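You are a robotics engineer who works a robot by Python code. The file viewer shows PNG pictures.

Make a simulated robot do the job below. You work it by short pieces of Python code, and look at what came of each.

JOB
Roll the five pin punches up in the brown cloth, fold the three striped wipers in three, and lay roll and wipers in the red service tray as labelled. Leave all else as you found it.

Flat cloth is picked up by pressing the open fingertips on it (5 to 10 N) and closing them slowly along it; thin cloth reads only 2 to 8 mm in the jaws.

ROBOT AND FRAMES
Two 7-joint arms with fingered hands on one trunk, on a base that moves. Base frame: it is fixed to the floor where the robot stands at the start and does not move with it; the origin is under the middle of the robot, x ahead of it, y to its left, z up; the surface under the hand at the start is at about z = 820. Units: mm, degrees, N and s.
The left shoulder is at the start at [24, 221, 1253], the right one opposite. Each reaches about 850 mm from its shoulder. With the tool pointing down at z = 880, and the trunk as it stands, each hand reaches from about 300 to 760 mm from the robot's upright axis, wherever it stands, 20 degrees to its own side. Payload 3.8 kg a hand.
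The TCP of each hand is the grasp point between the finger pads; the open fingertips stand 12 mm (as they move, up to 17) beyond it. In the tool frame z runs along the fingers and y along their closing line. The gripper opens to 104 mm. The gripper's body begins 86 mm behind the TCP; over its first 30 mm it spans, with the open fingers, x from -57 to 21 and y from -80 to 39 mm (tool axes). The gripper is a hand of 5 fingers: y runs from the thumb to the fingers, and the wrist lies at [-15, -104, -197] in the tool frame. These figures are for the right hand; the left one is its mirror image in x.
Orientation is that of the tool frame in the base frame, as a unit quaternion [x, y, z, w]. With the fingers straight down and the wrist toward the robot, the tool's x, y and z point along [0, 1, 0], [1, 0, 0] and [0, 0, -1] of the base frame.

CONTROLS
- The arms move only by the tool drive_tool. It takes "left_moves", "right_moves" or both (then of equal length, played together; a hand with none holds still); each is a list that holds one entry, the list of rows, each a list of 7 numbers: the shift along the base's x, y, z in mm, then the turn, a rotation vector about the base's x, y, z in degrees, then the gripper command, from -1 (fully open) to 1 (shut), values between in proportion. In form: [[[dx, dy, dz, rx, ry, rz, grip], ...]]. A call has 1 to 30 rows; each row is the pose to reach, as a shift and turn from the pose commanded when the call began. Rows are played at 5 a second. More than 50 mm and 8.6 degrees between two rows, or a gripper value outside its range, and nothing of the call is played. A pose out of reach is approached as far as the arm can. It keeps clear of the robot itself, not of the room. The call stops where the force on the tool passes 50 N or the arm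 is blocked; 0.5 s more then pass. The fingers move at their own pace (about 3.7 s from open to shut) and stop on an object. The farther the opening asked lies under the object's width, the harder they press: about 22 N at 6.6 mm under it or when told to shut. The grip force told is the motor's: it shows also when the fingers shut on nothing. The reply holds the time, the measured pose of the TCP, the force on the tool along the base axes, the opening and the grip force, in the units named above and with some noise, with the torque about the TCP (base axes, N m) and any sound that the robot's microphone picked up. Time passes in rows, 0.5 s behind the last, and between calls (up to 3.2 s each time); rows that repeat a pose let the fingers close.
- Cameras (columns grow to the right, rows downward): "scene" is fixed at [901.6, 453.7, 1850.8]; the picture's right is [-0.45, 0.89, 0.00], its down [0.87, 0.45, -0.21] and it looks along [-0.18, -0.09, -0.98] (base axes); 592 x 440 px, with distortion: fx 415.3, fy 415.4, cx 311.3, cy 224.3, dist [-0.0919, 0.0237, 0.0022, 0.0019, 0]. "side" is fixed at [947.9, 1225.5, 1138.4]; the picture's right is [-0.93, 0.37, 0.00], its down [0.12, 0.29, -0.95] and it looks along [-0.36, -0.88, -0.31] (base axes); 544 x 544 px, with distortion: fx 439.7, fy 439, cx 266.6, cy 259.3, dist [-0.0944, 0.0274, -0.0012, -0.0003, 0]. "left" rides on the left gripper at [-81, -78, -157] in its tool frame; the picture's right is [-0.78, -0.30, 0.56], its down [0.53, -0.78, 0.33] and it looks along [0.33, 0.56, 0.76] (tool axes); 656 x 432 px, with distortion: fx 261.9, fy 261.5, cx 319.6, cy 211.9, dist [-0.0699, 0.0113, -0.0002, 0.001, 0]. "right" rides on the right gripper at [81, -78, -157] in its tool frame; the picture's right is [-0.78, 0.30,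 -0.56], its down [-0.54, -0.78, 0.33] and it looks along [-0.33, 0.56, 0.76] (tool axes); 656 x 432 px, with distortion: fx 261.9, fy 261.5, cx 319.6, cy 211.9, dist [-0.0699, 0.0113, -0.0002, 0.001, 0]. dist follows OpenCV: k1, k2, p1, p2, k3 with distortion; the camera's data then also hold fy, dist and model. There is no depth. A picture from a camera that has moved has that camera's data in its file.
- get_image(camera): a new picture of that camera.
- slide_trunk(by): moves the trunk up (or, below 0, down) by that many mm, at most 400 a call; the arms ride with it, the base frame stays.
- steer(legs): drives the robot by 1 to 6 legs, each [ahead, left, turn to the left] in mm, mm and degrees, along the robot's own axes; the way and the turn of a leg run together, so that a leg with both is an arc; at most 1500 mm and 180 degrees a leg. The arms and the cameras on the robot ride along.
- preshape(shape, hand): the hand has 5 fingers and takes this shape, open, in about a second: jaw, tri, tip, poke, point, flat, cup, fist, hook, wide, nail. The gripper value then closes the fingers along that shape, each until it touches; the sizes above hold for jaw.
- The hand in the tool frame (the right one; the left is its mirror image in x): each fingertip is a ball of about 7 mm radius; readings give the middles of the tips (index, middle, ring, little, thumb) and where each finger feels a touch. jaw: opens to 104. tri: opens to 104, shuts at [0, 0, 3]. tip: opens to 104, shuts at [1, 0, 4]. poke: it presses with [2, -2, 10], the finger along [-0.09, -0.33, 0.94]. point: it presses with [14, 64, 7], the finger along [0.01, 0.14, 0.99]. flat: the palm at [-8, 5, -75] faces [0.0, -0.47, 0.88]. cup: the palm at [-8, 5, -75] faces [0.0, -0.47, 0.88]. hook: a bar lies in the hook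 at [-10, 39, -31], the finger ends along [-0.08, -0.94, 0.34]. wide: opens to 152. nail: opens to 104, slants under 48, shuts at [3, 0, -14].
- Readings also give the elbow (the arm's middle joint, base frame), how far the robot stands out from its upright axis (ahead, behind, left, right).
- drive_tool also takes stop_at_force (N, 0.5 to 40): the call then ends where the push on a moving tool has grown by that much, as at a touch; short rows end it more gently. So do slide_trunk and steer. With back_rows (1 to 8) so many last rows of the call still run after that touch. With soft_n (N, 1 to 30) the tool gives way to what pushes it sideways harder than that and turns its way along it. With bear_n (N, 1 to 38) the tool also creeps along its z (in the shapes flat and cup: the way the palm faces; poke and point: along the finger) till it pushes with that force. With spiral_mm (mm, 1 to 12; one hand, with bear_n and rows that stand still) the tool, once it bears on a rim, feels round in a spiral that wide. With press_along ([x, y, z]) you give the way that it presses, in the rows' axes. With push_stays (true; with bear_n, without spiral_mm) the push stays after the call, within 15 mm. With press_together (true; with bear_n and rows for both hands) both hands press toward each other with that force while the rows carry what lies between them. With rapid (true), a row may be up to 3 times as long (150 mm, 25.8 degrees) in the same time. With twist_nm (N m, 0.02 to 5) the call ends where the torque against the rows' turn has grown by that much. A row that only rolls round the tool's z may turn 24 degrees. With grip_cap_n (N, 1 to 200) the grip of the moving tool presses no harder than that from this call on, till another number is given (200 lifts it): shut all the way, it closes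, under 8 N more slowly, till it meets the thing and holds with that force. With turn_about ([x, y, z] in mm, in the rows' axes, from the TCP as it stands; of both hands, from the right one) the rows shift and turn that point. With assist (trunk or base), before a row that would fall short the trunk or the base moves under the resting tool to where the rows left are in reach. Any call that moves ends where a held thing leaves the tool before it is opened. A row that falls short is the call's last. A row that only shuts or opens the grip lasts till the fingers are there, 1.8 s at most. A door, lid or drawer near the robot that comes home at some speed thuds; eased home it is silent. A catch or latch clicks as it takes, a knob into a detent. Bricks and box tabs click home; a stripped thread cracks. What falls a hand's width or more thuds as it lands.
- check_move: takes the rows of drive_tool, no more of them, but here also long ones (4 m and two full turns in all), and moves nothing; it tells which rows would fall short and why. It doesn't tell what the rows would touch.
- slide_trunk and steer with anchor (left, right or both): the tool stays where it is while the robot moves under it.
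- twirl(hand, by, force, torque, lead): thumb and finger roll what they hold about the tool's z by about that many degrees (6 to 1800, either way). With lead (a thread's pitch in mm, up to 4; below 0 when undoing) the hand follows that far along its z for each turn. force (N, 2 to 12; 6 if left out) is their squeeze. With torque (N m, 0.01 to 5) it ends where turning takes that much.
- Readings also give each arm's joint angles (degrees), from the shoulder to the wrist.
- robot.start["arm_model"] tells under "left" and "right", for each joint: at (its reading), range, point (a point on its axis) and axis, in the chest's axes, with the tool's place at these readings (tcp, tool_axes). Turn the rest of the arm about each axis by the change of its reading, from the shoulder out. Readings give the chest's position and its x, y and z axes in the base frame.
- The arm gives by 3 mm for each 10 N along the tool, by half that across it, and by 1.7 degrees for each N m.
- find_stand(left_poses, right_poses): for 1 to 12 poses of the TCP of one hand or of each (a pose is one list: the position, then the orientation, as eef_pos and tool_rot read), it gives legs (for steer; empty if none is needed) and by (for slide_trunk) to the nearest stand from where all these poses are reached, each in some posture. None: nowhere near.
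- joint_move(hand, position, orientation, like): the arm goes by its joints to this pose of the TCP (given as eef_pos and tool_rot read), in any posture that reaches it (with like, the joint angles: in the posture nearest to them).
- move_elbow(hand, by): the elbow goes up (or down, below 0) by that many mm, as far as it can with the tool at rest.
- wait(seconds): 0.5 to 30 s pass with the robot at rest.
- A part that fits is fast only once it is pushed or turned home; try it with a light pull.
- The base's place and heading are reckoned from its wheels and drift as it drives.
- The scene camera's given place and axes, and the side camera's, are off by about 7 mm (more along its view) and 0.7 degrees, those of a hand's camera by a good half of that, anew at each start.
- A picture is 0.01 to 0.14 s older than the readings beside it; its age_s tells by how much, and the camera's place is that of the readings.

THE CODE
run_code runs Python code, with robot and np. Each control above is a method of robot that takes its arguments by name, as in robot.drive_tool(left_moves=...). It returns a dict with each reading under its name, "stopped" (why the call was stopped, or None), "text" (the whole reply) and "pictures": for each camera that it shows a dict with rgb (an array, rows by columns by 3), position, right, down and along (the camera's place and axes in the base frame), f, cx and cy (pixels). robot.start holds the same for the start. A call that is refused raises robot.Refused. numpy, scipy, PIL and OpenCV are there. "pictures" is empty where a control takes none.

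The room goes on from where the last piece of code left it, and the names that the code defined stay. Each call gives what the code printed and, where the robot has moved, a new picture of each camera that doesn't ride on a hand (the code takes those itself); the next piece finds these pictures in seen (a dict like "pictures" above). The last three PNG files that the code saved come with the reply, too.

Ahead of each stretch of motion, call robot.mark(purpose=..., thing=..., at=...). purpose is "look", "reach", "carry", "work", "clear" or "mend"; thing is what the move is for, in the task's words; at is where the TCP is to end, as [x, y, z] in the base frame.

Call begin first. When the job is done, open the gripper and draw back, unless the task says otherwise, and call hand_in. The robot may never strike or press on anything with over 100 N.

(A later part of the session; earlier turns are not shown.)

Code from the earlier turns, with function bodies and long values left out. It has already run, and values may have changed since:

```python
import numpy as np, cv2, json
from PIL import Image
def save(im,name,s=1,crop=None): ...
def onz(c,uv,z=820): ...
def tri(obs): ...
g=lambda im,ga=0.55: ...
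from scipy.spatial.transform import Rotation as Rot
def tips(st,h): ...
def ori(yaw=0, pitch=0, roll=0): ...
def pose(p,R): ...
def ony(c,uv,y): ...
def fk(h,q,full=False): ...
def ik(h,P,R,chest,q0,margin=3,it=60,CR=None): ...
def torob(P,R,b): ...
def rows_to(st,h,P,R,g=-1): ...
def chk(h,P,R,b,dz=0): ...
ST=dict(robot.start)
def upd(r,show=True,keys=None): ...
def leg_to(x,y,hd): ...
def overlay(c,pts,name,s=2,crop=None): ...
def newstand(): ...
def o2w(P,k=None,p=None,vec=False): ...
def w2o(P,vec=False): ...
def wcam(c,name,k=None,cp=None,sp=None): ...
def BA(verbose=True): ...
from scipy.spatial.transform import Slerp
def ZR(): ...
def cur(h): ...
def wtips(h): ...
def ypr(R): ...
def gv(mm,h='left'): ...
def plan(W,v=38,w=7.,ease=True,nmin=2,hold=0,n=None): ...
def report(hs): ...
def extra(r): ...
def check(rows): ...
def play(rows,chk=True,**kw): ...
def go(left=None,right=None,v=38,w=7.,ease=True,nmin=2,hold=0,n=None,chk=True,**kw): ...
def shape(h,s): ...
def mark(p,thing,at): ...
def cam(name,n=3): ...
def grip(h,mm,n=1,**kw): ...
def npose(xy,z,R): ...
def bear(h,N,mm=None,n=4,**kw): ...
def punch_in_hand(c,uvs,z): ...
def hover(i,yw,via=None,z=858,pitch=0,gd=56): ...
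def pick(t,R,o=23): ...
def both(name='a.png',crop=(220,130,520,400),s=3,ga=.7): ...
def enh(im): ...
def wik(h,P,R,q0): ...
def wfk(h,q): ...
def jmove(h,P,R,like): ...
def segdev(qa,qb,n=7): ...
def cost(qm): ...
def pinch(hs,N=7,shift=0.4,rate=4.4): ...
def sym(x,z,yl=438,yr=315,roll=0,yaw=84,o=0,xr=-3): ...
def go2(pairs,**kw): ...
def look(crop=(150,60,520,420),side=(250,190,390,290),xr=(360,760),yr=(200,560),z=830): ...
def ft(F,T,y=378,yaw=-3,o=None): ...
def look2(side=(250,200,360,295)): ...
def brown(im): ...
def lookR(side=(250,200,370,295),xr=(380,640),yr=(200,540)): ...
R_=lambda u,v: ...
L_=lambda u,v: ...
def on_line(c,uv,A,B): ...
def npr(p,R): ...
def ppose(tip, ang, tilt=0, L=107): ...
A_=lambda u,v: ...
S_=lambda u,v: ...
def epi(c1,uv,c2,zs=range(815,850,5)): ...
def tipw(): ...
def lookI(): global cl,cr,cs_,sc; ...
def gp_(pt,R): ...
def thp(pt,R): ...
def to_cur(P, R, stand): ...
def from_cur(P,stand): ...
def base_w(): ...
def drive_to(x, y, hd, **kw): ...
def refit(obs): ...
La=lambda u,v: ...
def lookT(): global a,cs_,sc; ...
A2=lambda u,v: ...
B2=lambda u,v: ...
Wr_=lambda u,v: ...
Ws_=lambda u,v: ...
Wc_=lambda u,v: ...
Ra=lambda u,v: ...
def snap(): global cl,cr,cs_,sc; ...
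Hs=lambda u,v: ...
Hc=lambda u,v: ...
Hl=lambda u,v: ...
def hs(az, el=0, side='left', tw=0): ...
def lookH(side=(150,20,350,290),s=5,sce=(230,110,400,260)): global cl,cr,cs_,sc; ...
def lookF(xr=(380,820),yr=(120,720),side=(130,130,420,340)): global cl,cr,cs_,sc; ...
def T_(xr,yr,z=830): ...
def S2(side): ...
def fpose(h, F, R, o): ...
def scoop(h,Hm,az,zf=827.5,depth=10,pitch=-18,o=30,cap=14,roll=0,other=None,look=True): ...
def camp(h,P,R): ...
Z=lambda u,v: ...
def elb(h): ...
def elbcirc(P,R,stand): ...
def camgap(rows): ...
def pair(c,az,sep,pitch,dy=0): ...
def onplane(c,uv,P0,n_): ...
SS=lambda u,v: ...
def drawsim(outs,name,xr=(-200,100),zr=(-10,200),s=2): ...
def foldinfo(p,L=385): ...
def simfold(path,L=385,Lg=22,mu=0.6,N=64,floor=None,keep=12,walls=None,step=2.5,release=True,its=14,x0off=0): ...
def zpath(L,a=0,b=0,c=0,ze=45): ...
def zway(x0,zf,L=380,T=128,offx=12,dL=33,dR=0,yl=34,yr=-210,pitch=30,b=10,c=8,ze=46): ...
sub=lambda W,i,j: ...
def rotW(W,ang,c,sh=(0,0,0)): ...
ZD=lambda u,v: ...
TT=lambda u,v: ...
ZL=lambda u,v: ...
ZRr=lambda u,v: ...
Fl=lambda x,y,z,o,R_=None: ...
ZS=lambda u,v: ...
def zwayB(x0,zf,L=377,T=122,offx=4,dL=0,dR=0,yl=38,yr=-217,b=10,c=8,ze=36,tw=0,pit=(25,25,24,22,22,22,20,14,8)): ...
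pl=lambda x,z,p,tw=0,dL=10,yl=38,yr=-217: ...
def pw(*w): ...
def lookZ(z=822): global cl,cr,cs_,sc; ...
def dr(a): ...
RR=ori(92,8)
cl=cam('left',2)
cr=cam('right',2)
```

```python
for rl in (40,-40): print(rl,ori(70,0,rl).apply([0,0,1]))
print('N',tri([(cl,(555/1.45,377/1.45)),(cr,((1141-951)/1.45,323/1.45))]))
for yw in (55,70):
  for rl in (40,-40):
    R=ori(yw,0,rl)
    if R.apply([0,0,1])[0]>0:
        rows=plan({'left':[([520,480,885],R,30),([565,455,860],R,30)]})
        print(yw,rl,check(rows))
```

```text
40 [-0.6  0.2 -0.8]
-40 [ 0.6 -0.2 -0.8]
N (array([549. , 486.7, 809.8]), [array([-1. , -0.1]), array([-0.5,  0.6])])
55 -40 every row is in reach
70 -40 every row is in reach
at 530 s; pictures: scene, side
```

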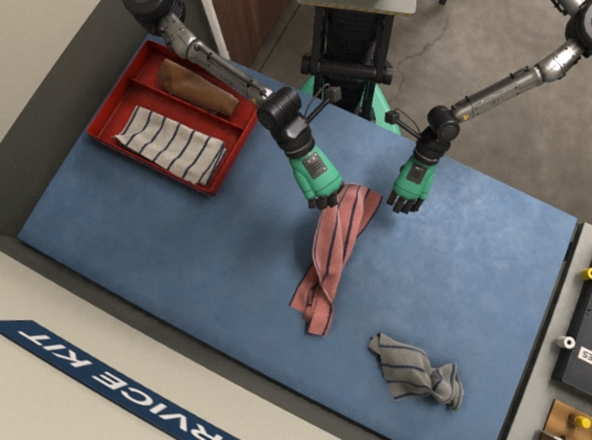

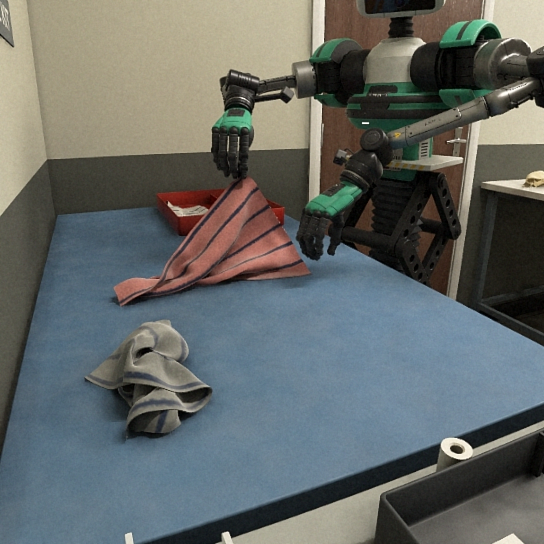

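```python
mark('reach','pink wiper',[515,462,885])
go(right=[([675,400,1100],ori(62,8),None)],left=[([512,462,886],ori(60,0,-35),32)],v=12,w=6,hold=3)
lookF(xr=(460,900),yr=(240,620),side=(170,110,370,300))
```

```text
> left_mean force: [0.15, 0.38, 1.04]
  > right_mean force: [0.93, 0.03, 0.14]
  > left joints allow a turn about the tool's z of: [80.0, -90.0]
  > right joints allow a turn about the tool's z of: [150.0, -90.0]
left W [511.4 462.4 885.7] ypr [ 60.4  -0.4 -35.2] F [0.2, 0.2, 0.8] open 30.6 gf 0.0 q [58, 57, -97, 128, 1, -75, 146] elb [ 169.  688. 1140.]
right W [ 674.8  399.9 1099.4] ypr [61.9  7.8  0.1] F [0.8, 0.0, 0.2] open 0.0 gf 14.2 q [88, 32, -79, 92, 74, -56, 18] elb [ 532.  -33. 1232.]
at 537 s; pictures: scene, side, a.png, b.png, c.png
```

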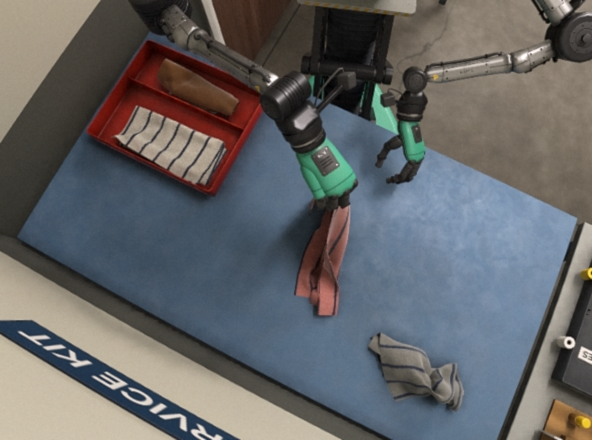

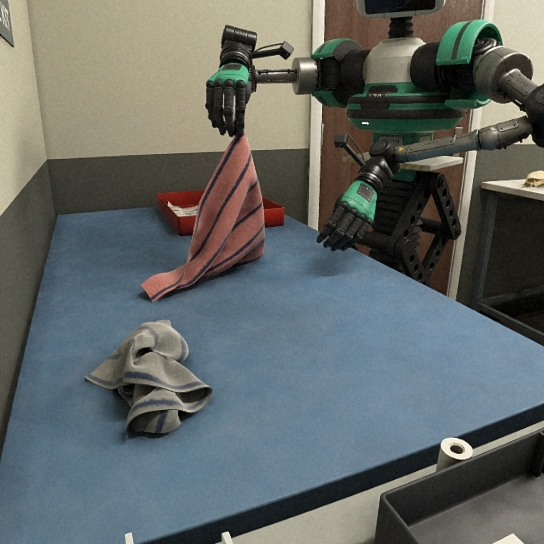

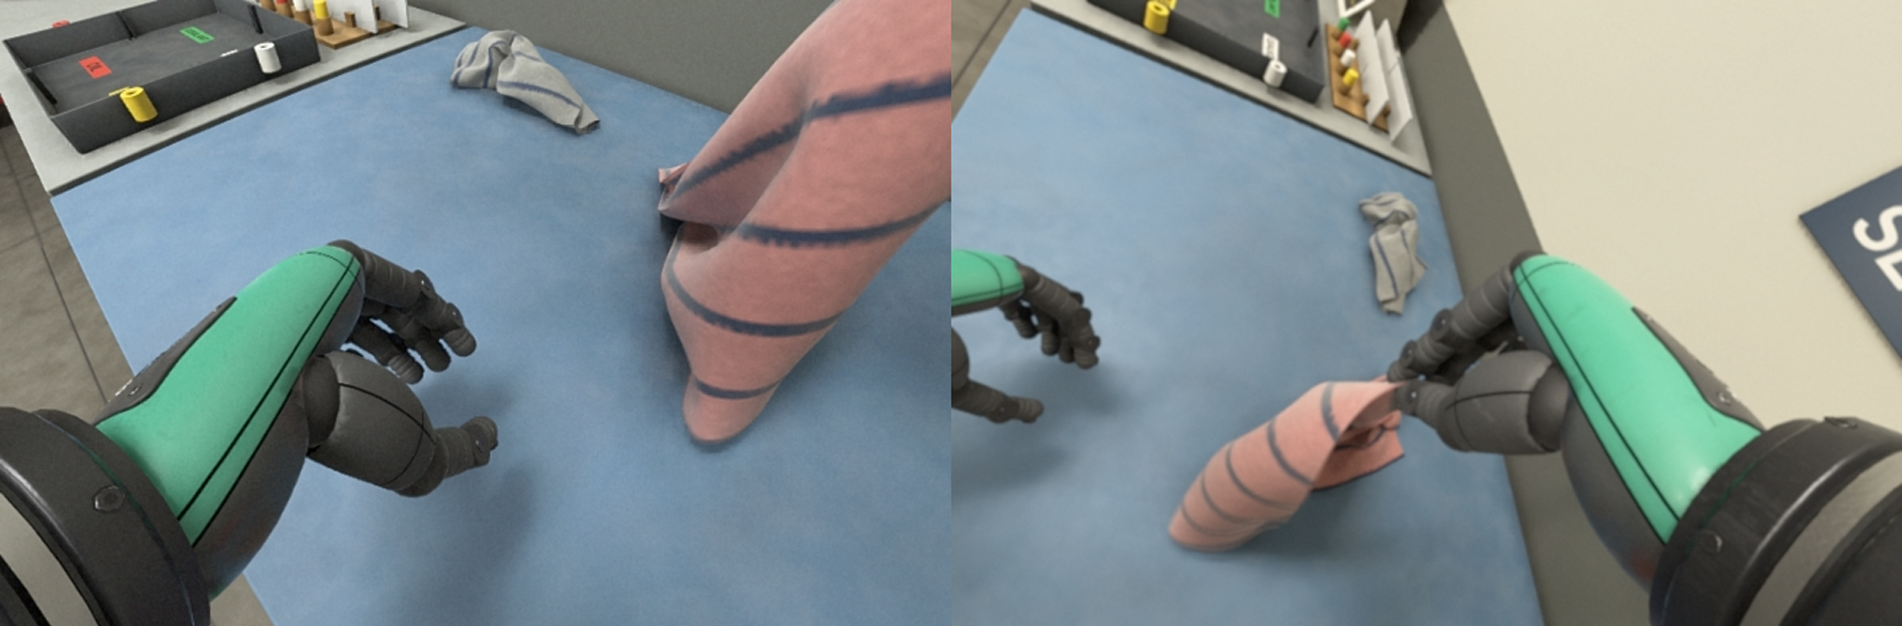

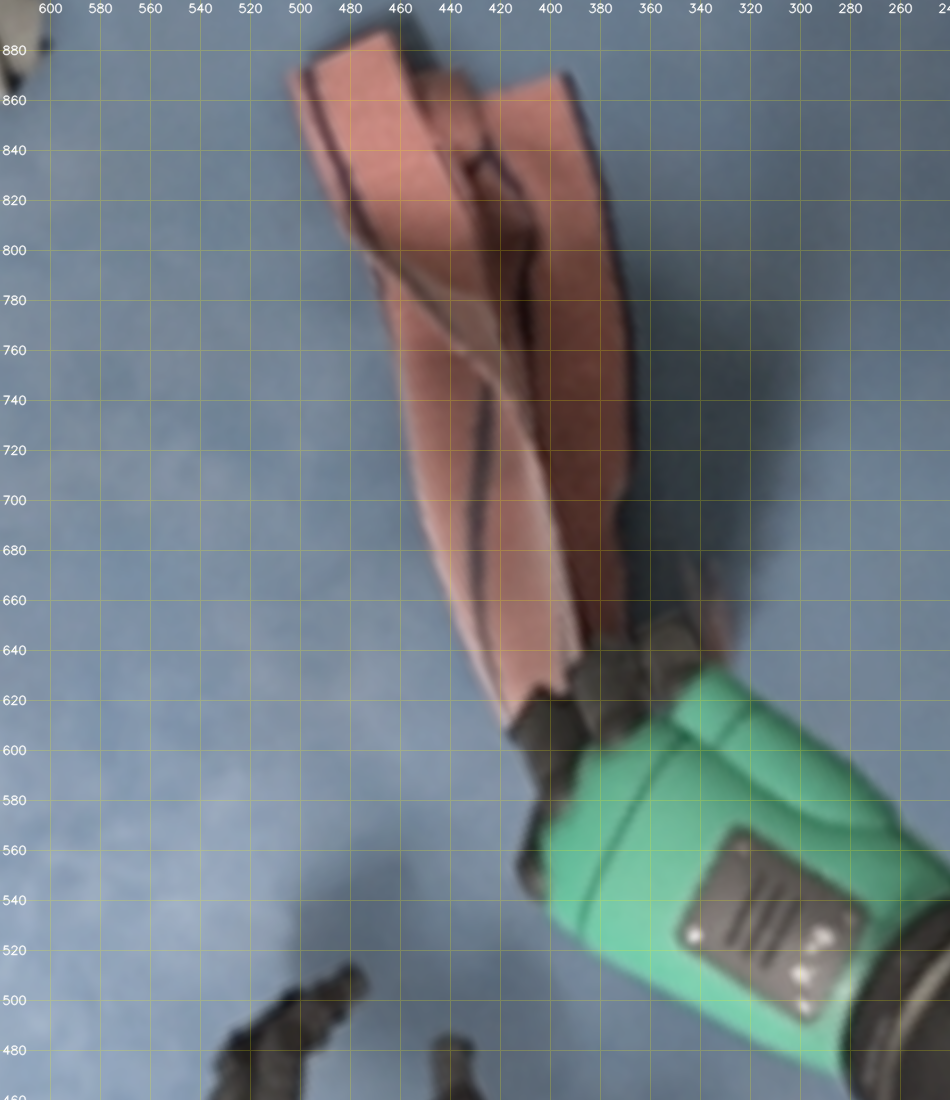

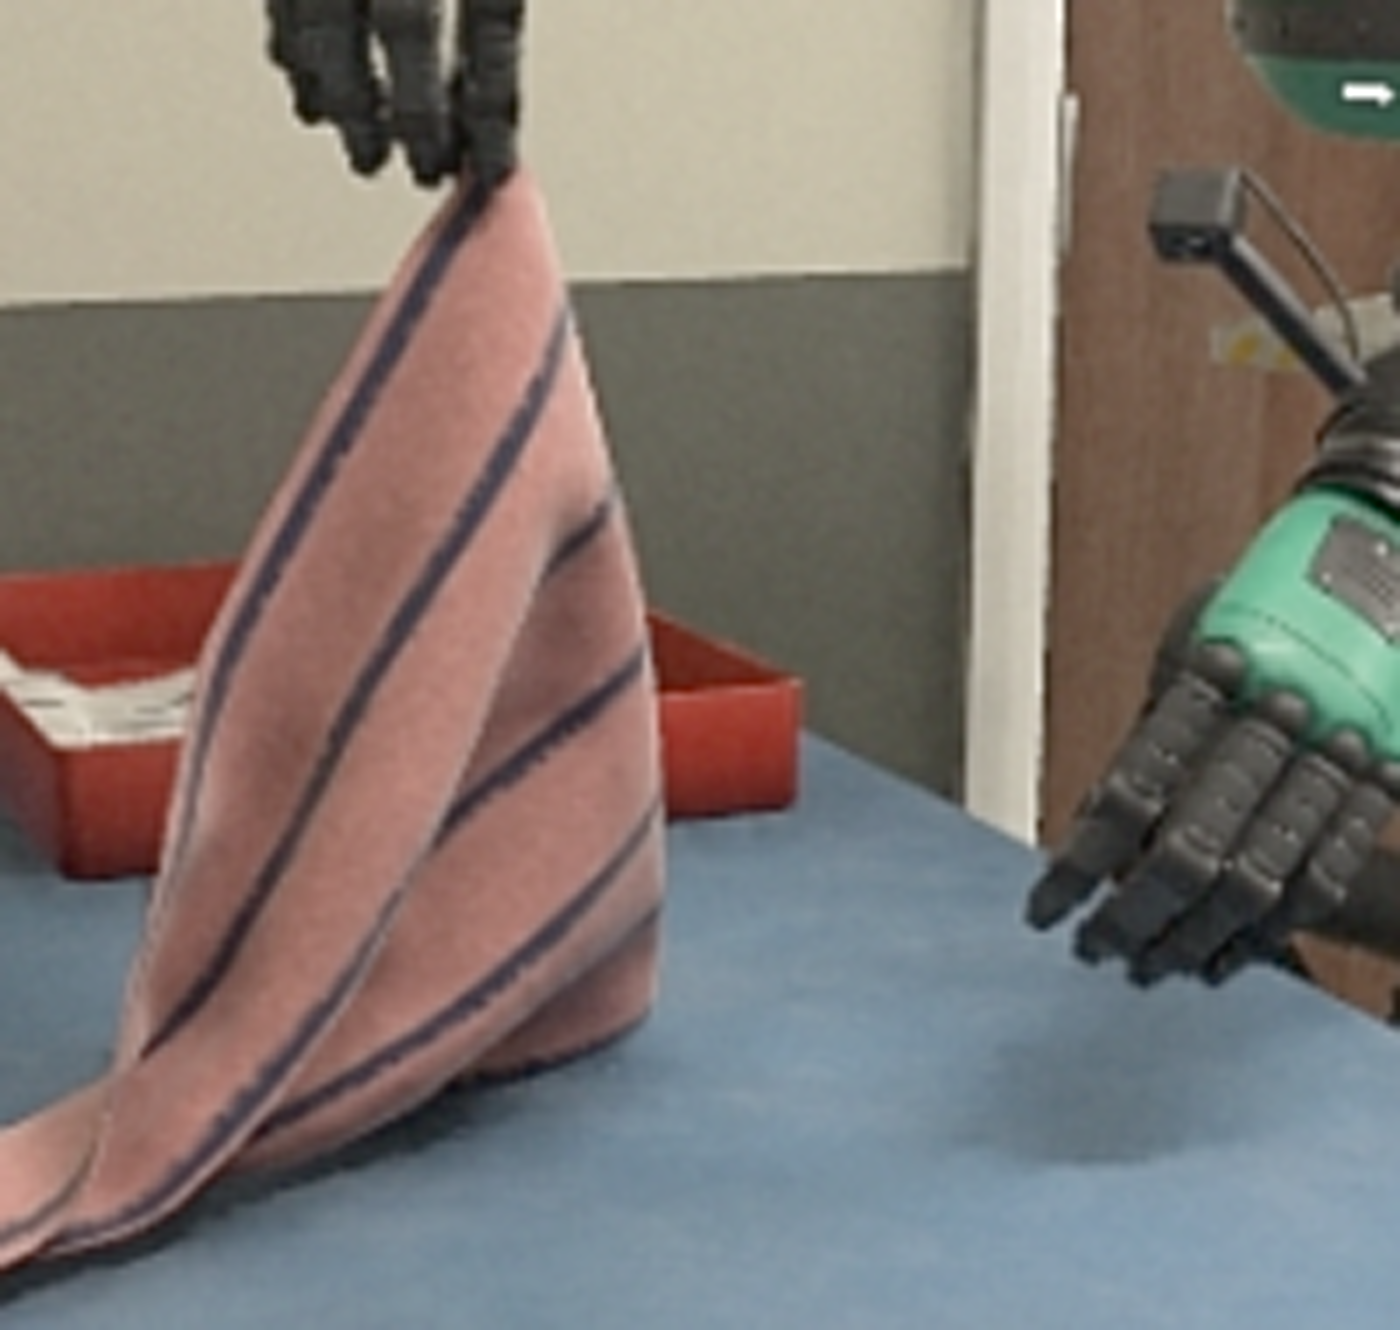

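```python
cr=cam('right',4); sc=cam('scene',4)
save(g(cr['rgb'],.6),'a.png',7,crop=(130,230,340,400))
save(g(sc['rgb'],.6),'b.png',10,crop=(270,150,380,260))
print(cr['position'])
for u in [(152,365),(165,378),(205,372),(215,362),(248,335),(313,315)]:
    print(u,[onz(cr,u,z) for z in (818,850)])
```

```text
[ 556.5  355.1 1245.2]
(152, 365) [array([605.9, 350.6, 818. ]), array([602.2, 350.9, 850. ])]
(165, 378) [array([621.5, 332.7, 818. ]), array([616.6, 334.4, 850. ])]
(205, 372) [array([671.8, 330.6, 818. ]), array([663.2, 332.4, 850. ])]
(215, 362) [array([686. , 340.9, 818. ]), array([676.3, 342. , 850. ])]
(248, 335) [array([738.8, 370.8, 818. ]), array([725.2, 369.6, 850. ])]
(313, 315) [array([871.3, 388.6, 818. ]), array([847.7, 386.1, 850. ])]
at 537 s; pictures: a.png, b.png
```

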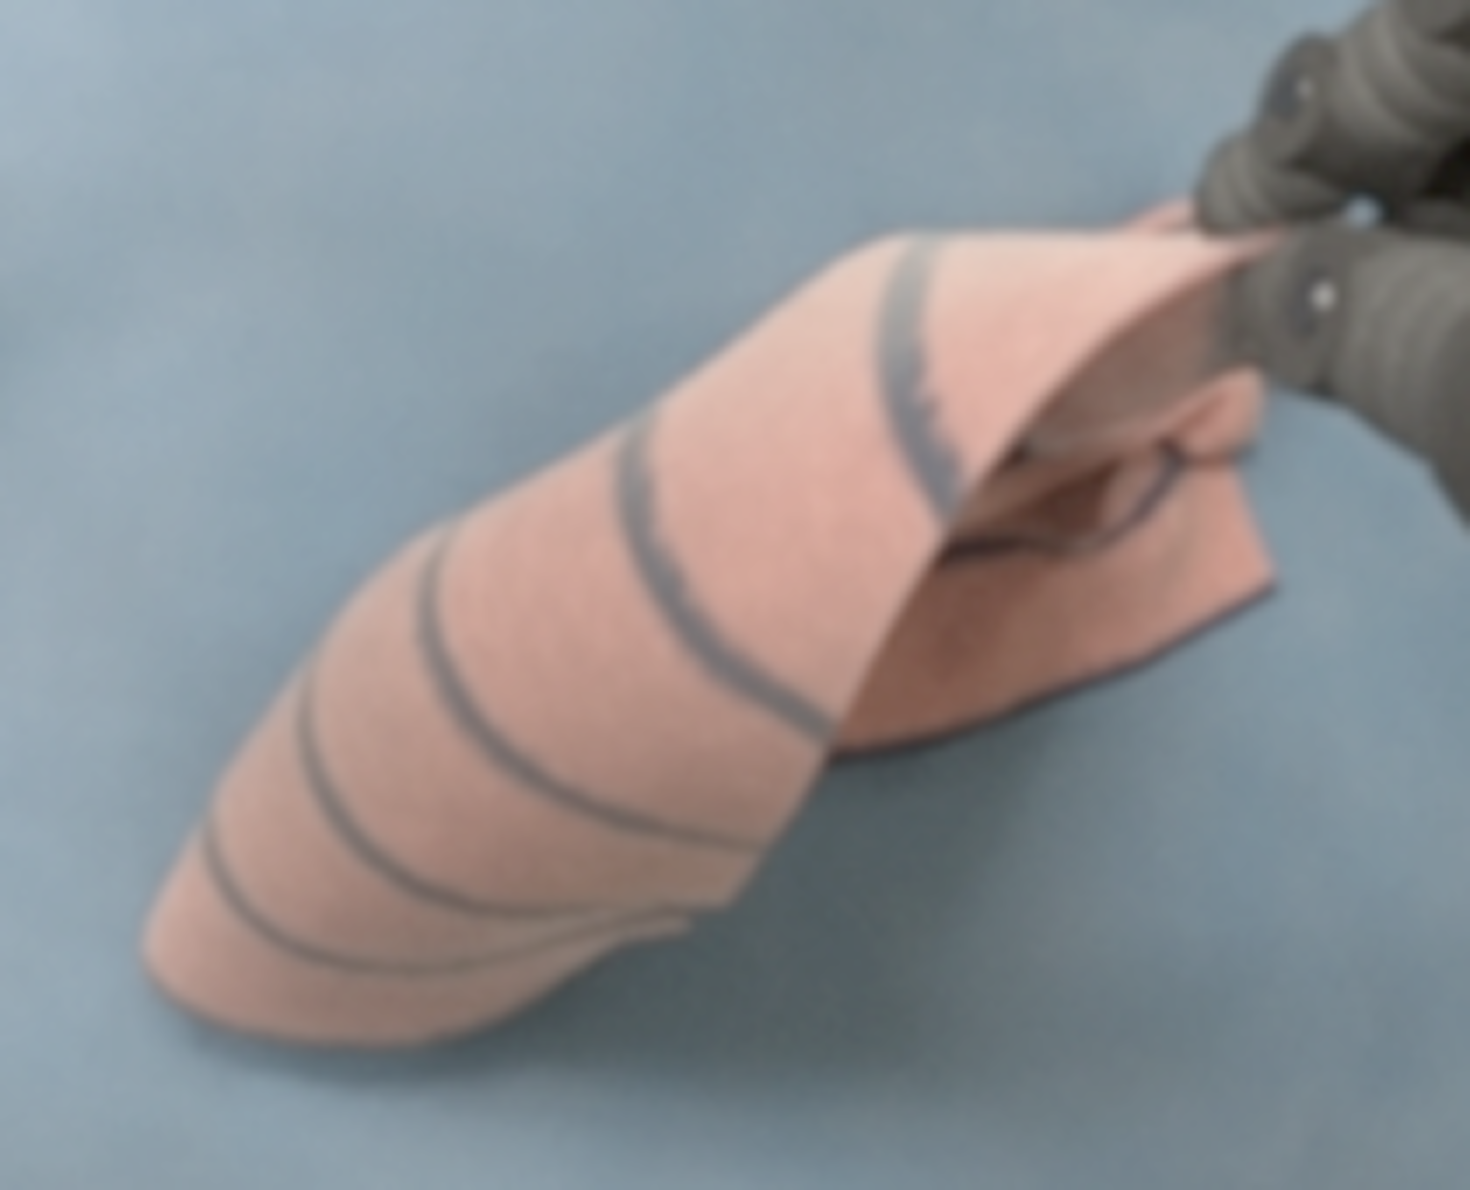

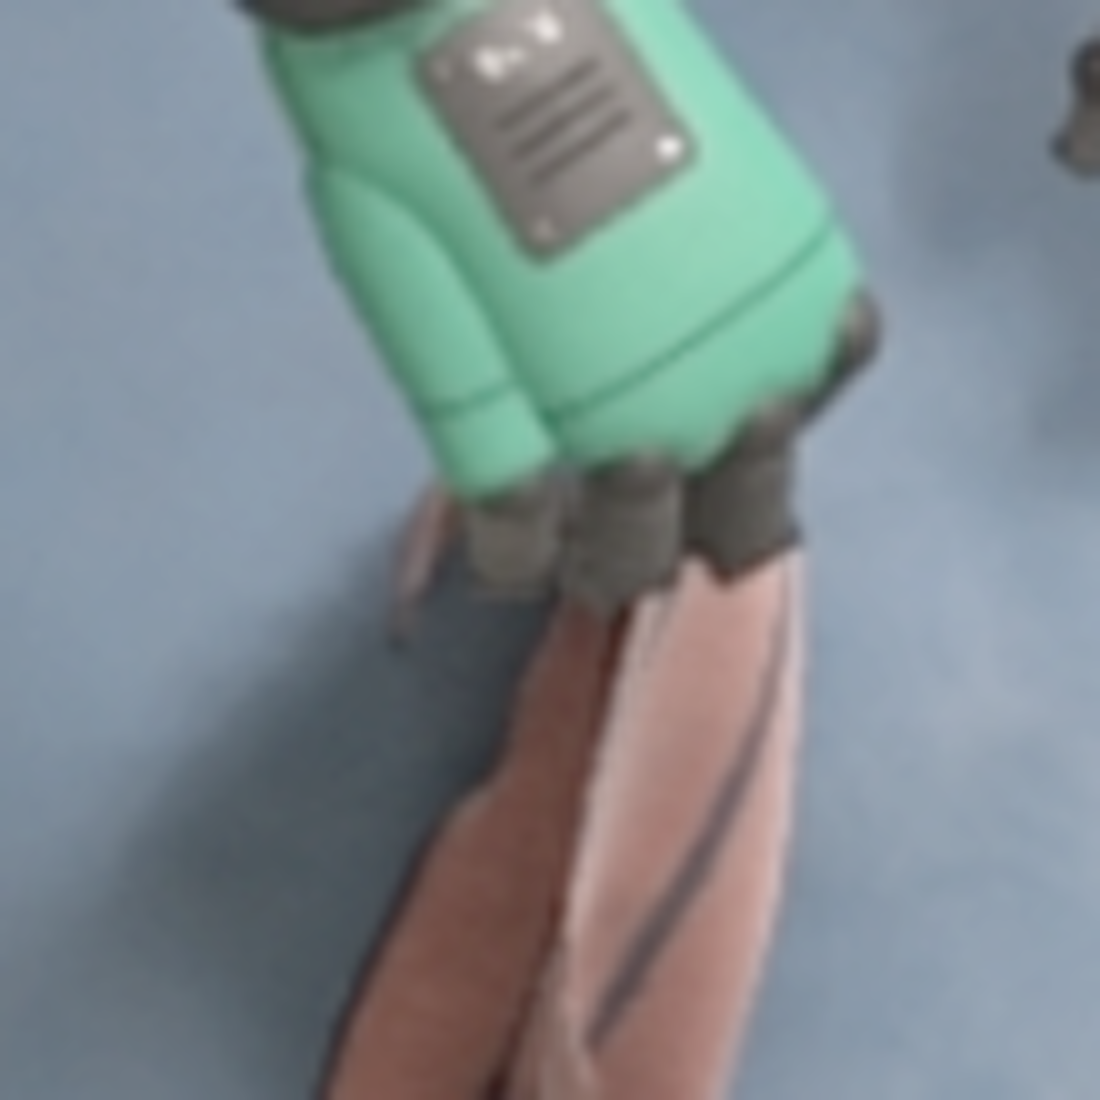

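```python
import scipy.sparse as sp, time
from scipy.spatial import cKDTree
class Cloth:
    def __init__(s,nu=15,nv=20,dx=0.02,Lb=0.022,mu=0.6):
        s.nu,s.nv,s.dx,s.mu=nu,nv,dx,mu; n=nu*nv; s.n=n; I=np.arange(n).reshape(nu,nv); s.I=I
        U,V=np.meshgrid(np.arange(nu),np.arange(nv),indexing='ij'); s.uv=np.c_[U.ravel(),V.ravel()]*dx
        E=np.r_[np.c_[I[:-1].ravel(),I[1:].ravel()],np.c_[I[:,:-1].ravel(),I[:,1:].ravel()],np.c_[I[:-1,:-1].ravel(),I[1:,1:].ravel()],np.c_[I[1:,:-1].ravel(),I[:-1,1:].ravel()]]
        s.L0=np.linalg.norm(s.uv[E[:,0]]-s.uv[E[:,1]],axis=1); s.k=np.where(s.L0>dx*1.1,.12,1)*6e5
        s.D=sp.csr_matrix((np.r_[np.ones(len(E)),-np.ones(len(E))],(np.r_[np.arange(len(E)),np.arange(len(E))],np.r_[E[:,0],E[:,1]])),shape=(len(E),n)); s.Dt=s.D.T.tocsr()
        def st(cols,w): 
            m=cols[0].size; return sp.csr_matrix((np.concatenate([np.full(m,x,float) for x in w]),(np.tile(np.arange(m),len(w)),np.concatenate([c.ravel() for c in cols]))),shape=(m,n))
        A=sp.vstack([st([I[:-2],I[1:-1],I[2:]],[1,-2,1]),st([I[:,:-2],I[:,1:-1],I[:,2:]],[1,-2,1]),st([I[:-1,:-1],I[1:,:-1],I[:-1,1:],I[1:,1:]],np.array([1,-1,-1,1])*1.414)])
        s.K=(A.T@A).tocsr()*9.81*Lb**3/dx**4; s.v=np.zeros((n,3))
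    def run(s,path,T,dt=5e-4,damp=4):
        x,v=s.x,s.v; N=int(T/dt)
        for i in range(N):
            if i%20==0:
                pr=cKDTree(x).query_pairs(0.022,output_type='ndarray'); pr=pr[np.linalg.norm(s.uv[pr[:,0]]-s.uv[pr[:,1]],axis=1)>0.035]
                idx,tg,kk=path(i/N)
            d=s.D@x; l=np.sqrt((d*d).sum(1)); f=-(s.Dt@(d*(s.k*(1-s.L0/l))[:,None]))-s.K@(x+v*0.004); f[:,2]-=9.81
            if len(pr):
                e=x[pr[:,0]]-x[pr[:,1]]; q=np.sqrt((e*e).sum(1)); ff=e*(np.maximum(0.0155-q,0)/q*2e4)[:,None]; np.add.at(f,pr[:,0],ff); np.add.at(f,pr[:,1],-ff)
            f[idx]+=kk[:,None]*(tg-x[idx])-100*v[idx]
            v+=dt*(f-damp*v)
            c=x[:,2]+v[:,2]*dt<0.817
            if c.any():
                dv=(0.817-x[c,2])/dt-v[c,2]; v[c,2]+=dv; vt=np.linalg.norm(v[c,:2],axis=1)+1e-9; v[c,:2]*=np.maximum(0,1-s.mu*dv/vt)[:,None]
            x+=dt*v
    def clampR(s,P,R):
        # corner F = vertex (0,0); u along the hem (inboard-down), v along the long edge
        I=s.I; idx=np.array([I[0,0],I[1,0],I[0,1]]); a=s.dx*0.7071
        return idx,np.array(P)/1000+R.apply([[0,0,-.004],[a,0,a-.004],[-a,0,a-.004]]),np.array([4e5,4e4,4e4])
def mv(C,P0,R0,P1,R1,T,rest=1.0):
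    S=Slerp([0,1],Rot.concatenate([R0,R1]))
    C.run(lambda u:C.clampR(np.array(P0)*(1-u)+np.array(P1)*u,S(u)),T); C.run(lambda u:C.clampR(P1,R1),rest)
def drawC(Cs,name):
    im=np.full((900,450*len(Cs),3),255,np.uint8)
    for k,X in enumerate(Cs):
        G=X.reshape(15,20,3)*1000
        for view in (0,1):
            f=(lambda p:np.c_[450*k+(620-p[:,1])*1.0,450-(p[:,0]-480)]) if view==0 else (lambda p:np.c_[450*k+(930-p[:,0])*.9,890-(p[:,2]-816)*.85])
            for i in range(0,15,2): cv2.polylines(im,[f(G[i]).astype(np.int32)],False,(200,150,150),1,cv2.LINE_AA)
            cv2.polylines(im,[f(G[:,0]).astype(np.int32)],False,(255,0,0),2,cv2.LINE_AA); cv2.polylines(im,[f(G[-1]).astype(np.int32)],False,(0,0,255),2,cv2.LINE_AA); cv2.polylines(im,[f(G[0]).astype(np.int32)],False,(0,150,0),2,cv2.LINE_AA); cv2.polylines(im,[f(G[:,-1]).astype(np.int32)],False,(0,0,0),1,cv2.LINE_AA)
    Image.fromarray(im).save(name)
def alpha(X):
    G=X.reshape(15,20,3)*1000; d=G[-1,0]-G[-1,2]; return np.round(G[-1,0]),round(np.degrees(np.arctan2(d[1],d[0])))
C=Cloth(); a=np.radians(15); eu=np.array([-np.sin(a),np.cos(a),0]); ev=np.array([np.cos(a),np.sin(a),0])
C.x=np.array([.62,.25,.818])+C.uv[:,:1]*eu+C.uv[:,1:]*ev+np.random.rand(C.n,3)*1e-4
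t0=time.time(); out=[]
mv(C,[620,250,822],ori(60,80),[630,290,930],ori(62,8),1.0,.2)
mv(C,[630,290,930],ori(62,8),[660,375,1015],ori(62,8),1.0); out.append(C.x.copy()); print(alpha(C.x),time.time()-t0)
mv(C,[660,375,1015],ori(62,8),[675,400,1100],ori(62,8),1.0); out.append(C.x.copy()); print(alpha(C.x))
X0=C.x.copy(); drawC(out,'a.png')
```

```text
(array([547., 519., 817.]), -164) 0.7307302951812744
(array([647., 407., 822.]), -92)
at 537 s; pictures: a.png
```

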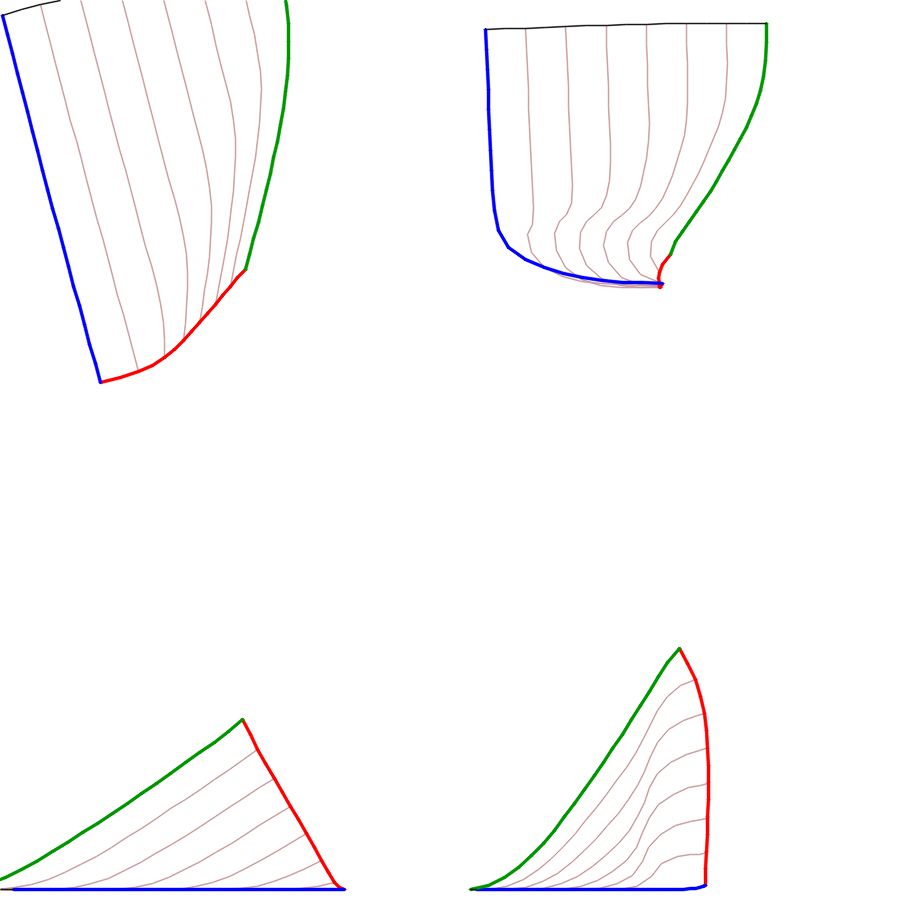

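```python
def resample(P,n):
    P=np.array(P,float); s_=np.r_[0,np.cumsum(np.linalg.norm(np.diff(P,axis=0),axis=1))]; t=np.linspace(0,s_[-1],n); return np.c_[[np.interp(t,s_,P[:,k]) for k in range(3)]].T,s_[-1]
blue,Lb_=resample([(690,342,835),(655,332,828),(620,333,822),(606,351,820),(620,372,819),(660,378,818),(700,372,818),(760,367,818),(871,389,818)],20); print(Lb_)
Pn,Rn=np.array([675,400,1100.]),ori(62,8)
def setup(Lb,seed=0):
    C=Cloth(Lb=Lb); C.x=X0.copy(); I=C.I; x0=C.x.copy()
    idx2=np.r_[I[-1],I[0,-1],I[0,-4]]; tg2=np.r_[blue,[[872,500,825],[815,475,830]]]/1000
    def path(u):
        i,t,k=C.clampR(Pn,Rn); w=min(1,u*1.5); return np.r_[i,idx2],np.r_[t,x0[idx2]*(1-w)+tg2*w],np.r_[k,np.full(len(idx2),1e4)]
    C.run(path,2.0); C.run(lambda u:C.clampR(Pn,Rn),1.5); return C
S0={}
for Lb in (0.018,0.024,0.03):
    C=setup(Lb); S0[Lb]=C.x.copy(); print(Lb,alpha(C.x))
drawC(list(S0.values()),'a.png')
def trial(Lb,ways):
    C=Cloth(Lb=Lb); C.x=S0[Lb].copy(); P,R=Pn,Rn
    for P1,R1,T in ways:
        mv(C,P,R,P1,R1,T,0.01); P,R=P1,R1
    C.run(lambda u:C.clampR(P,R),2.5); return C.x.copy()
cands={
 'roll45':[([660,400,1130],ori(62,8,-45),2)],
 'roll-45':[([660,400,1130],ori(62,8,45),2)],
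 'yaw-20':[([660,400,1130],ori(-20,8),2)],
 'yaw-20 roll':[([660,400,1130],ori(-20,8,-45),2)],
 'pitch-30':[([660,400,1130],ori(62,-30),2)],
 'drag-x':[([560,380,1110],ori(62,8),2)],
 'drag-y':[([620,250,1110],ori(20,8),2)],
 'lift':[([660,400,1320],ori(62,8),2)],
 'lift roll':[([660,400,1320],ori(62,8,-50),2)],
 'lift yaw':[([660,400,1320],ori(0,8),2)],
}
print(ori(62,8,-45).apply([0,0,1]))
for k,w in cands.items(): print(k,[alpha(trial(Lb,w)) for Lb in S0])
```

```text
375.0163597813389
0.018 (array([623., 465., 830.]), 74)
0.024 (array([658., 448., 826.]), 59)
0.03 (array([596., 448., 833.]), 71)
[ 0.7 -0.2 -0.7]
roll45 [(array([672., 466., 856.]), 38), (array([640., 479., 859.]), 65), (array([607., 479., 862.]), 84)]
roll-45 [(array([656., 473., 861.]), 45), (array([622., 481., 864.]), 74), (array([592., 476., 867.]), 92)]
yaw-20 [(array([685., 466., 854.]), 36), (array([658., 479., 855.]), 57), (array([625., 483., 858.]), 76)]
yaw-20 roll [(array([686., 461., 853.]), 31), (array([658., 476., 855.]), 55), (array([623., 481., 859.]), 75)]
pitch-30 [(array([661., 471., 859.]), 43), (array([628., 480., 862.]), 71), (array([597., 477., 865.]), 90)]
drag-x [(array([490., 428., 838.]), 149), (array([488., 420., 837.]), 149), (array([481., 420., 839.]), 153)]
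drag-y [(array([577., 342., 843.]), 56), (array([500., 323., 861.]), 170), (array([499., 320., 860.]), 172)]
lift [(array([ 698.,  396., 1050.]), -62), (array([ 724.,  457., 1059.]), -18), (array([ 714.,  484., 1063.]), 4)]
lift roll [(array([ 703.,  402., 1046.]), -49), (array([ 715.,  466., 1054.]), -5), (array([ 701.,  491., 1058.]), 16)]
lift yaw [(array([ 674.,  364., 1050.]), -124), (array([ 740.,  370., 1059.]), -80), (array([ 759.,  392., 1063.]), -58)]
at 537 s; pictures: a.png
```

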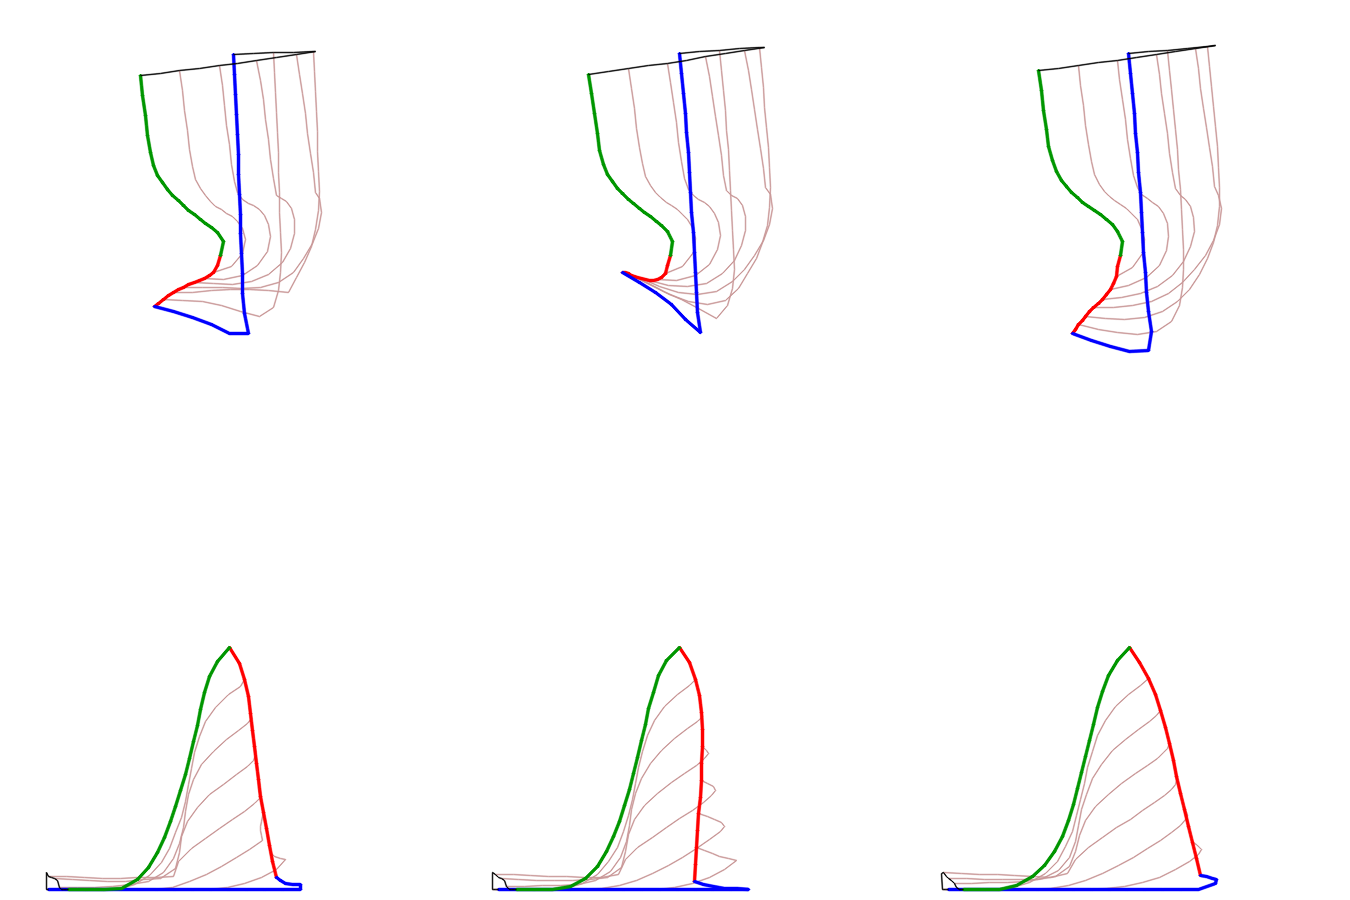

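```python
def setup(Lb,mu=0.6):
    C=Cloth(Lb=Lb,mu=mu); C.x=X0.copy(); I=C.I; x0=C.x.copy()
    tail=I[[0,4,7,10,14],-1]; s_=np.array([1,10/14,.5,4/14,0]); zz=np.array([0,1,0,1,0])*.045
    b0=x0[I[-1,-1]]; b1=np.array([.871,.389,.818])
    def path(u):
        i,t,k=C.clampR(Pn,Rn); w=min(1,u*1.3); th=np.pi*w; W_=.28*(1-w)+.11*w
        tg=b0*(1-w)+b1*w+np.outer(s_*W_,[0,-np.cos(th),np.sin(th)])+np.outer(zz*w,[0,0,.6])
        bl=x0[I[-1,:-1]]*(1-w)+blue[:-1]/1000*w
        return np.r_[i,tail,I[-1,:-1]],np.r_[t,tg,bl],np.r_[k,np.full(5,1e4),np.full(19,1e4)]
    C.run(path,3.0); C.run(lambda u:C.clampR(Pn,Rn),2); return C
S0={}
for Lb in (0.014,0.018,0.024):
    C=setup(Lb); S0[Lb]=C.x.copy(); print(Lb,alpha(C.x))
drawC(list(S0.values()),'a.png')
cands['drag-x low']=[([560,400,1090],ori(62,8),2)]
cands['drag-x yaw']=[([560,380,1110],ori(10,8),2)]
cands['drag-x roll']=[([560,380,1110],ori(62,8,-45),2)]
cands['drag-x yaw roll']=[([560,380,1110],ori(10,8,-45),2)]
for k,w in cands.items(): print(k,[alpha(trial(Lb,w)) for Lb in S0])
```

```text
0.014 (array([689., 339., 838.]), 18)
0.018 (array([696., 328., 839.]), -5)
0.024 (array([689., 323., 842.]), -5)
roll45 [(array([634., 340., 859.]), -12), (array([665., 462., 855.]), 41), (array([677., 307., 869.]), -10)]
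roll-45 [(array([627., 337., 864.]), -14), (array([634., 318., 868.]), -24), (array([681., 310., 876.]), -4)]
yaw-20 [(array([608., 354., 865.]), -31), (array([634., 340., 867.]), -30), (array([675., 310., 878.]), -9)]
yaw-20 roll [(array([693., 443., 851.]), 14), (array([580., 337., 872.]), -66), (array([675., 306., 871.]), -11)]
pitch-30 [(array([635., 338., 861.]), -10), (array([632., 318., 866.]), -27), (array([671., 302., 874.]), -13)]
drag-x [(array([472., 349., 843.]), 168), (array([492., 303., 850.]), -121), (array([513., 264., 862.]), -110)]
drag-y [(array([570., 251., 838.]), -89), (array([579., 254., 836.]), -93), (array([581., 229., 837.]), -96)]
lift [(array([ 720.,  417., 1053.]), -43), (array([ 720.,  420., 1054.]), -43), (array([ 647.,  316., 1059.]), -39)]
lift roll [(array([ 720.,  429., 1049.]), -26), (array([ 718.,  431., 1050.]), -28), (array([ 633.,  320., 1054.]), -54)]
lift yaw [(array([ 703.,  354., 1054.]), -105), (array([ 706.,  356., 1054.]), -105), (array([ 580.,  372., 1059.]), -101)]
drag-x low [(array([622., 344., 835.]), 55), (array([600., 278., 853.]), -78), (array([599., 265., 860.]), -85)]
drag-x yaw [(array([469., 409., 845.]), -154), (array([485., 329., 848.]), -122), (array([504., 274., 863.]), -116)]
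drag-x roll [(array([545., 442., 835.]), 52), (array([497., 301., 847.]), -119), (array([525., 262., 857.]), -104)]
drag-x yaw roll [(array([469., 395., 842.]), -167), (array([487., 314., 847.]), -132), (array([521., 263., 858.]), -108)]
at 537 s; pictures: a.png
```

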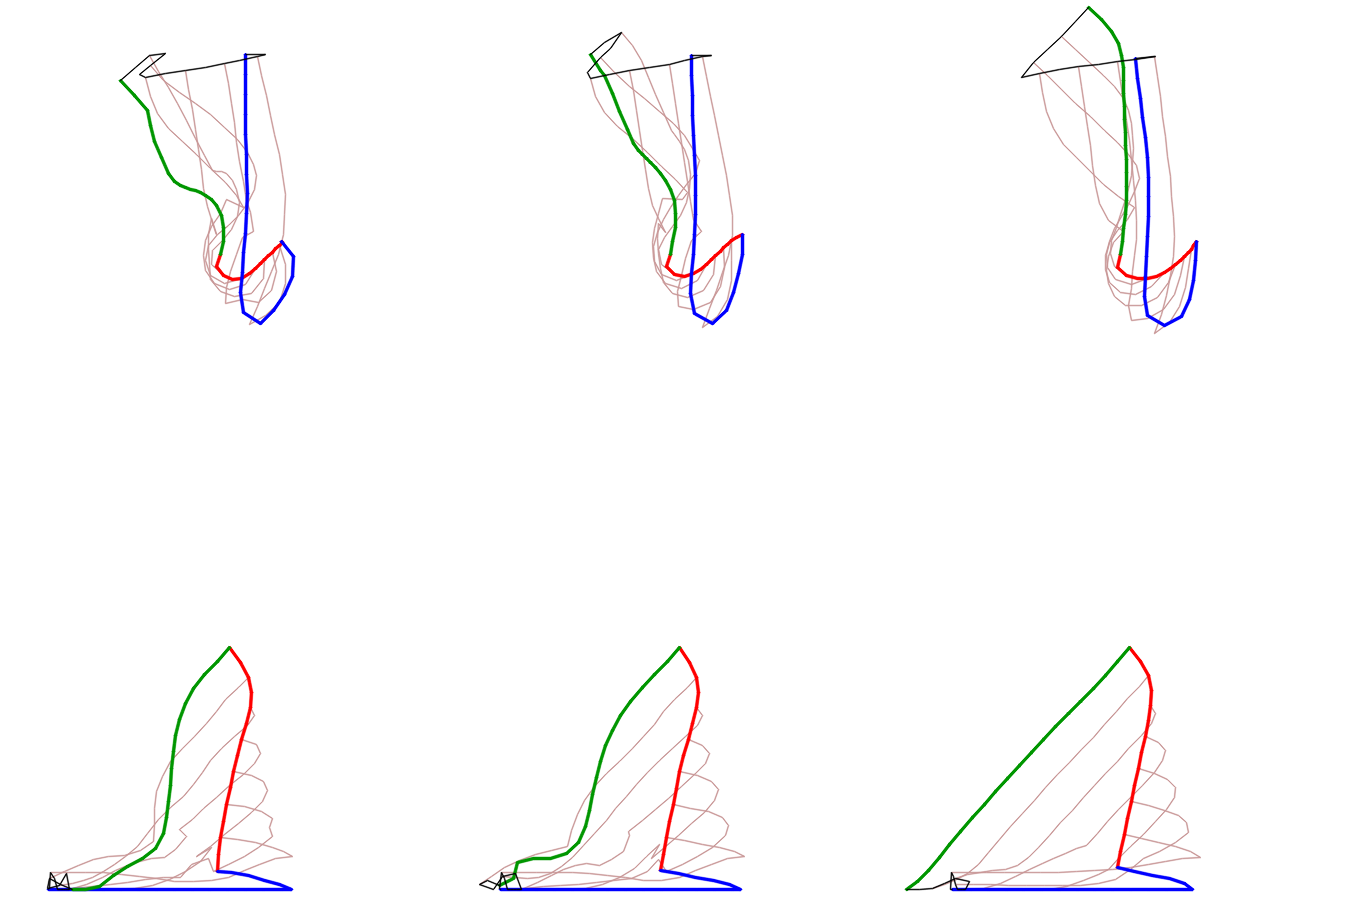

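```python
SS={(Lb,mu):setup(Lb,mu).x.copy() for Lb,mu in ((.018,.3),(.018,.6),(.022,.4))}
def trial(key,ways):
    C=Cloth(Lb=key[0],mu=key[1]); C.x=SS[key].copy(); P,R=Pn,Rn
    for P1,R1,T in ways:
        mv(C,P,R,P1,R1,T,0.01); P,R=P1,R1
    C.run(lambda u:C.clampR(P,R),1.8); return C.x.copy()
print([alpha(x) for x in SS.values()])
t0=time.time()
for P1 in ([560,520,1120],[560,520,1170],[580,580,1130]):
    for yw,rl in ((62,0),(0,0),(0,-45),(-30,-30)):
        print(P1,yw,rl,[(lambda a:(a[0].astype(int).tolist(),a[1]%360))(alpha(trial(k,[(P1,ori(yw,8,rl),2)]))) for k in SS])
print(time.time()-t0)
```

```text
[(array([695., 327., 839.]), -6), (array([696., 328., 839.]), -5), (array([691., 334., 839.]), 2)]
[560, 520, 1120] 62 0 [([526, 467, 851], 316), ([536, 558, 840], 85), ([530, 424, 863], 334)]
[560, 520, 1120] 0 0 [([512, 481, 853], 296), ([550, 557, 837], 86), ([474, 579, 859], 89)]
[560, 520, 1120] 0 -45 [([516, 473, 849], 294), ([549, 551, 836], 96), ([511, 422, 864], 319)]
[560, 520, 1120] -30 -30 [([510, 481, 853], 292), ([559, 561, 836], 84), ([484, 579, 854], 83)]
[560, 520, 1170] 62 0 [([605, 622, 915], 48), ([574, 602, 902], 36), ([559, 443, 907], 346)]
[560, 520, 1170] 0 0 [([514, 588, 906], 216), ([607, 594, 900], 14), ([536, 449, 910], 326)]
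[560, 520, 1170] 0 -45 [([632, 564, 900], 346), ([599, 590, 897], 20), ([546, 442, 906], 332)]
[560, 520, 1170] -30 -30 [([621, 617, 911], 115), ([619, 579, 898], 1), ([533, 447, 908], 322)]
[580, 580, 1130] 62 0 [([528, 532, 861], 310), ([564, 628, 852], 79), ([555, 497, 869], 337)]
[580, 580, 1130] 0 0 [([525, 554, 862], 291), ([586, 633, 849], 65), ([531, 505, 873], 320)]
[580, 580, 1130] 0 -45 [([529, 546, 858], 293), ([586, 629, 848], 72), ([529, 498, 870], 316)]
[580, 580, 1130] -30 -30 [([526, 554, 861], 289), ([599, 631, 848], 60), ([489, 509, 878], 287)]
37.22391891479492
at 537 s; pictures: none, as the robot has not moved
```

```python
key=(.018,.6)
Cs=Cloth(Lb=.019,mu=.5); Cs.x=SS[key].copy(); Pf=np.array([660,400,1330.])
mv(Cs,Pn,Rn,Pf,ori(62,8),2,2); XF=Cs.x.copy()
def sect(X,im,ox,oy,lab):
    G=X.reshape(15,20,3)*1000; zN=G[-1,0,2]+15; c=G[0,0]
    f=lambda p:np.c_[ox+150-(p[:,1]-c[1])*1.1,oy+150-(p[:,0]-c[0])*1.1].astype(np.int32)
    th=np.linspace(0,np.pi/2,40)
    from scipy.interpolate import RegularGridInterpolator as RG
    rg=RG((np.arange(15)*20,np.arange(20)*20),G)
    for r_,col in ((130,(180,180,180)),(265,(0,0,0))):
        cv2.polylines(im,[f(rg(np.c_[r_*np.cos(th),r_*np.sin(th)]))],False,col,2,cv2.LINE_AA)
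    cv2.polylines(im,[f(G[:,0])],False,(255,0,0),2,cv2.LINE_AA); cv2.circle(im,tuple(f(G[-1,:1])[0].tolist()),5,(255,0,0),-1)
    cv2.putText(im,lab,(ox+5,oy+20),0,.5,(0,0,0),1,cv2.LINE_AA)
im=np.full((1200,1500,3),255,np.uint8)
for i,pt in enumerate((-45,8,45,85)):
    for j,rl in enumerate((-90,-50,0,50,90)):
        Cs.x=XF.copy(); Cs.v*=0; mv(Cs,Pf,ori(62,8),Pf,ori(62,pt,rl),1.5,2.0)
        a_=alpha(Cs.x); sect(Cs.x,im,300*j,300*i,f'p{pt} r{rl} a-yaw {(a_[1]-62)%360}')
Image.fromarray(im).save('a.png')
```

```text
at 537 s; pictures: a.png
```

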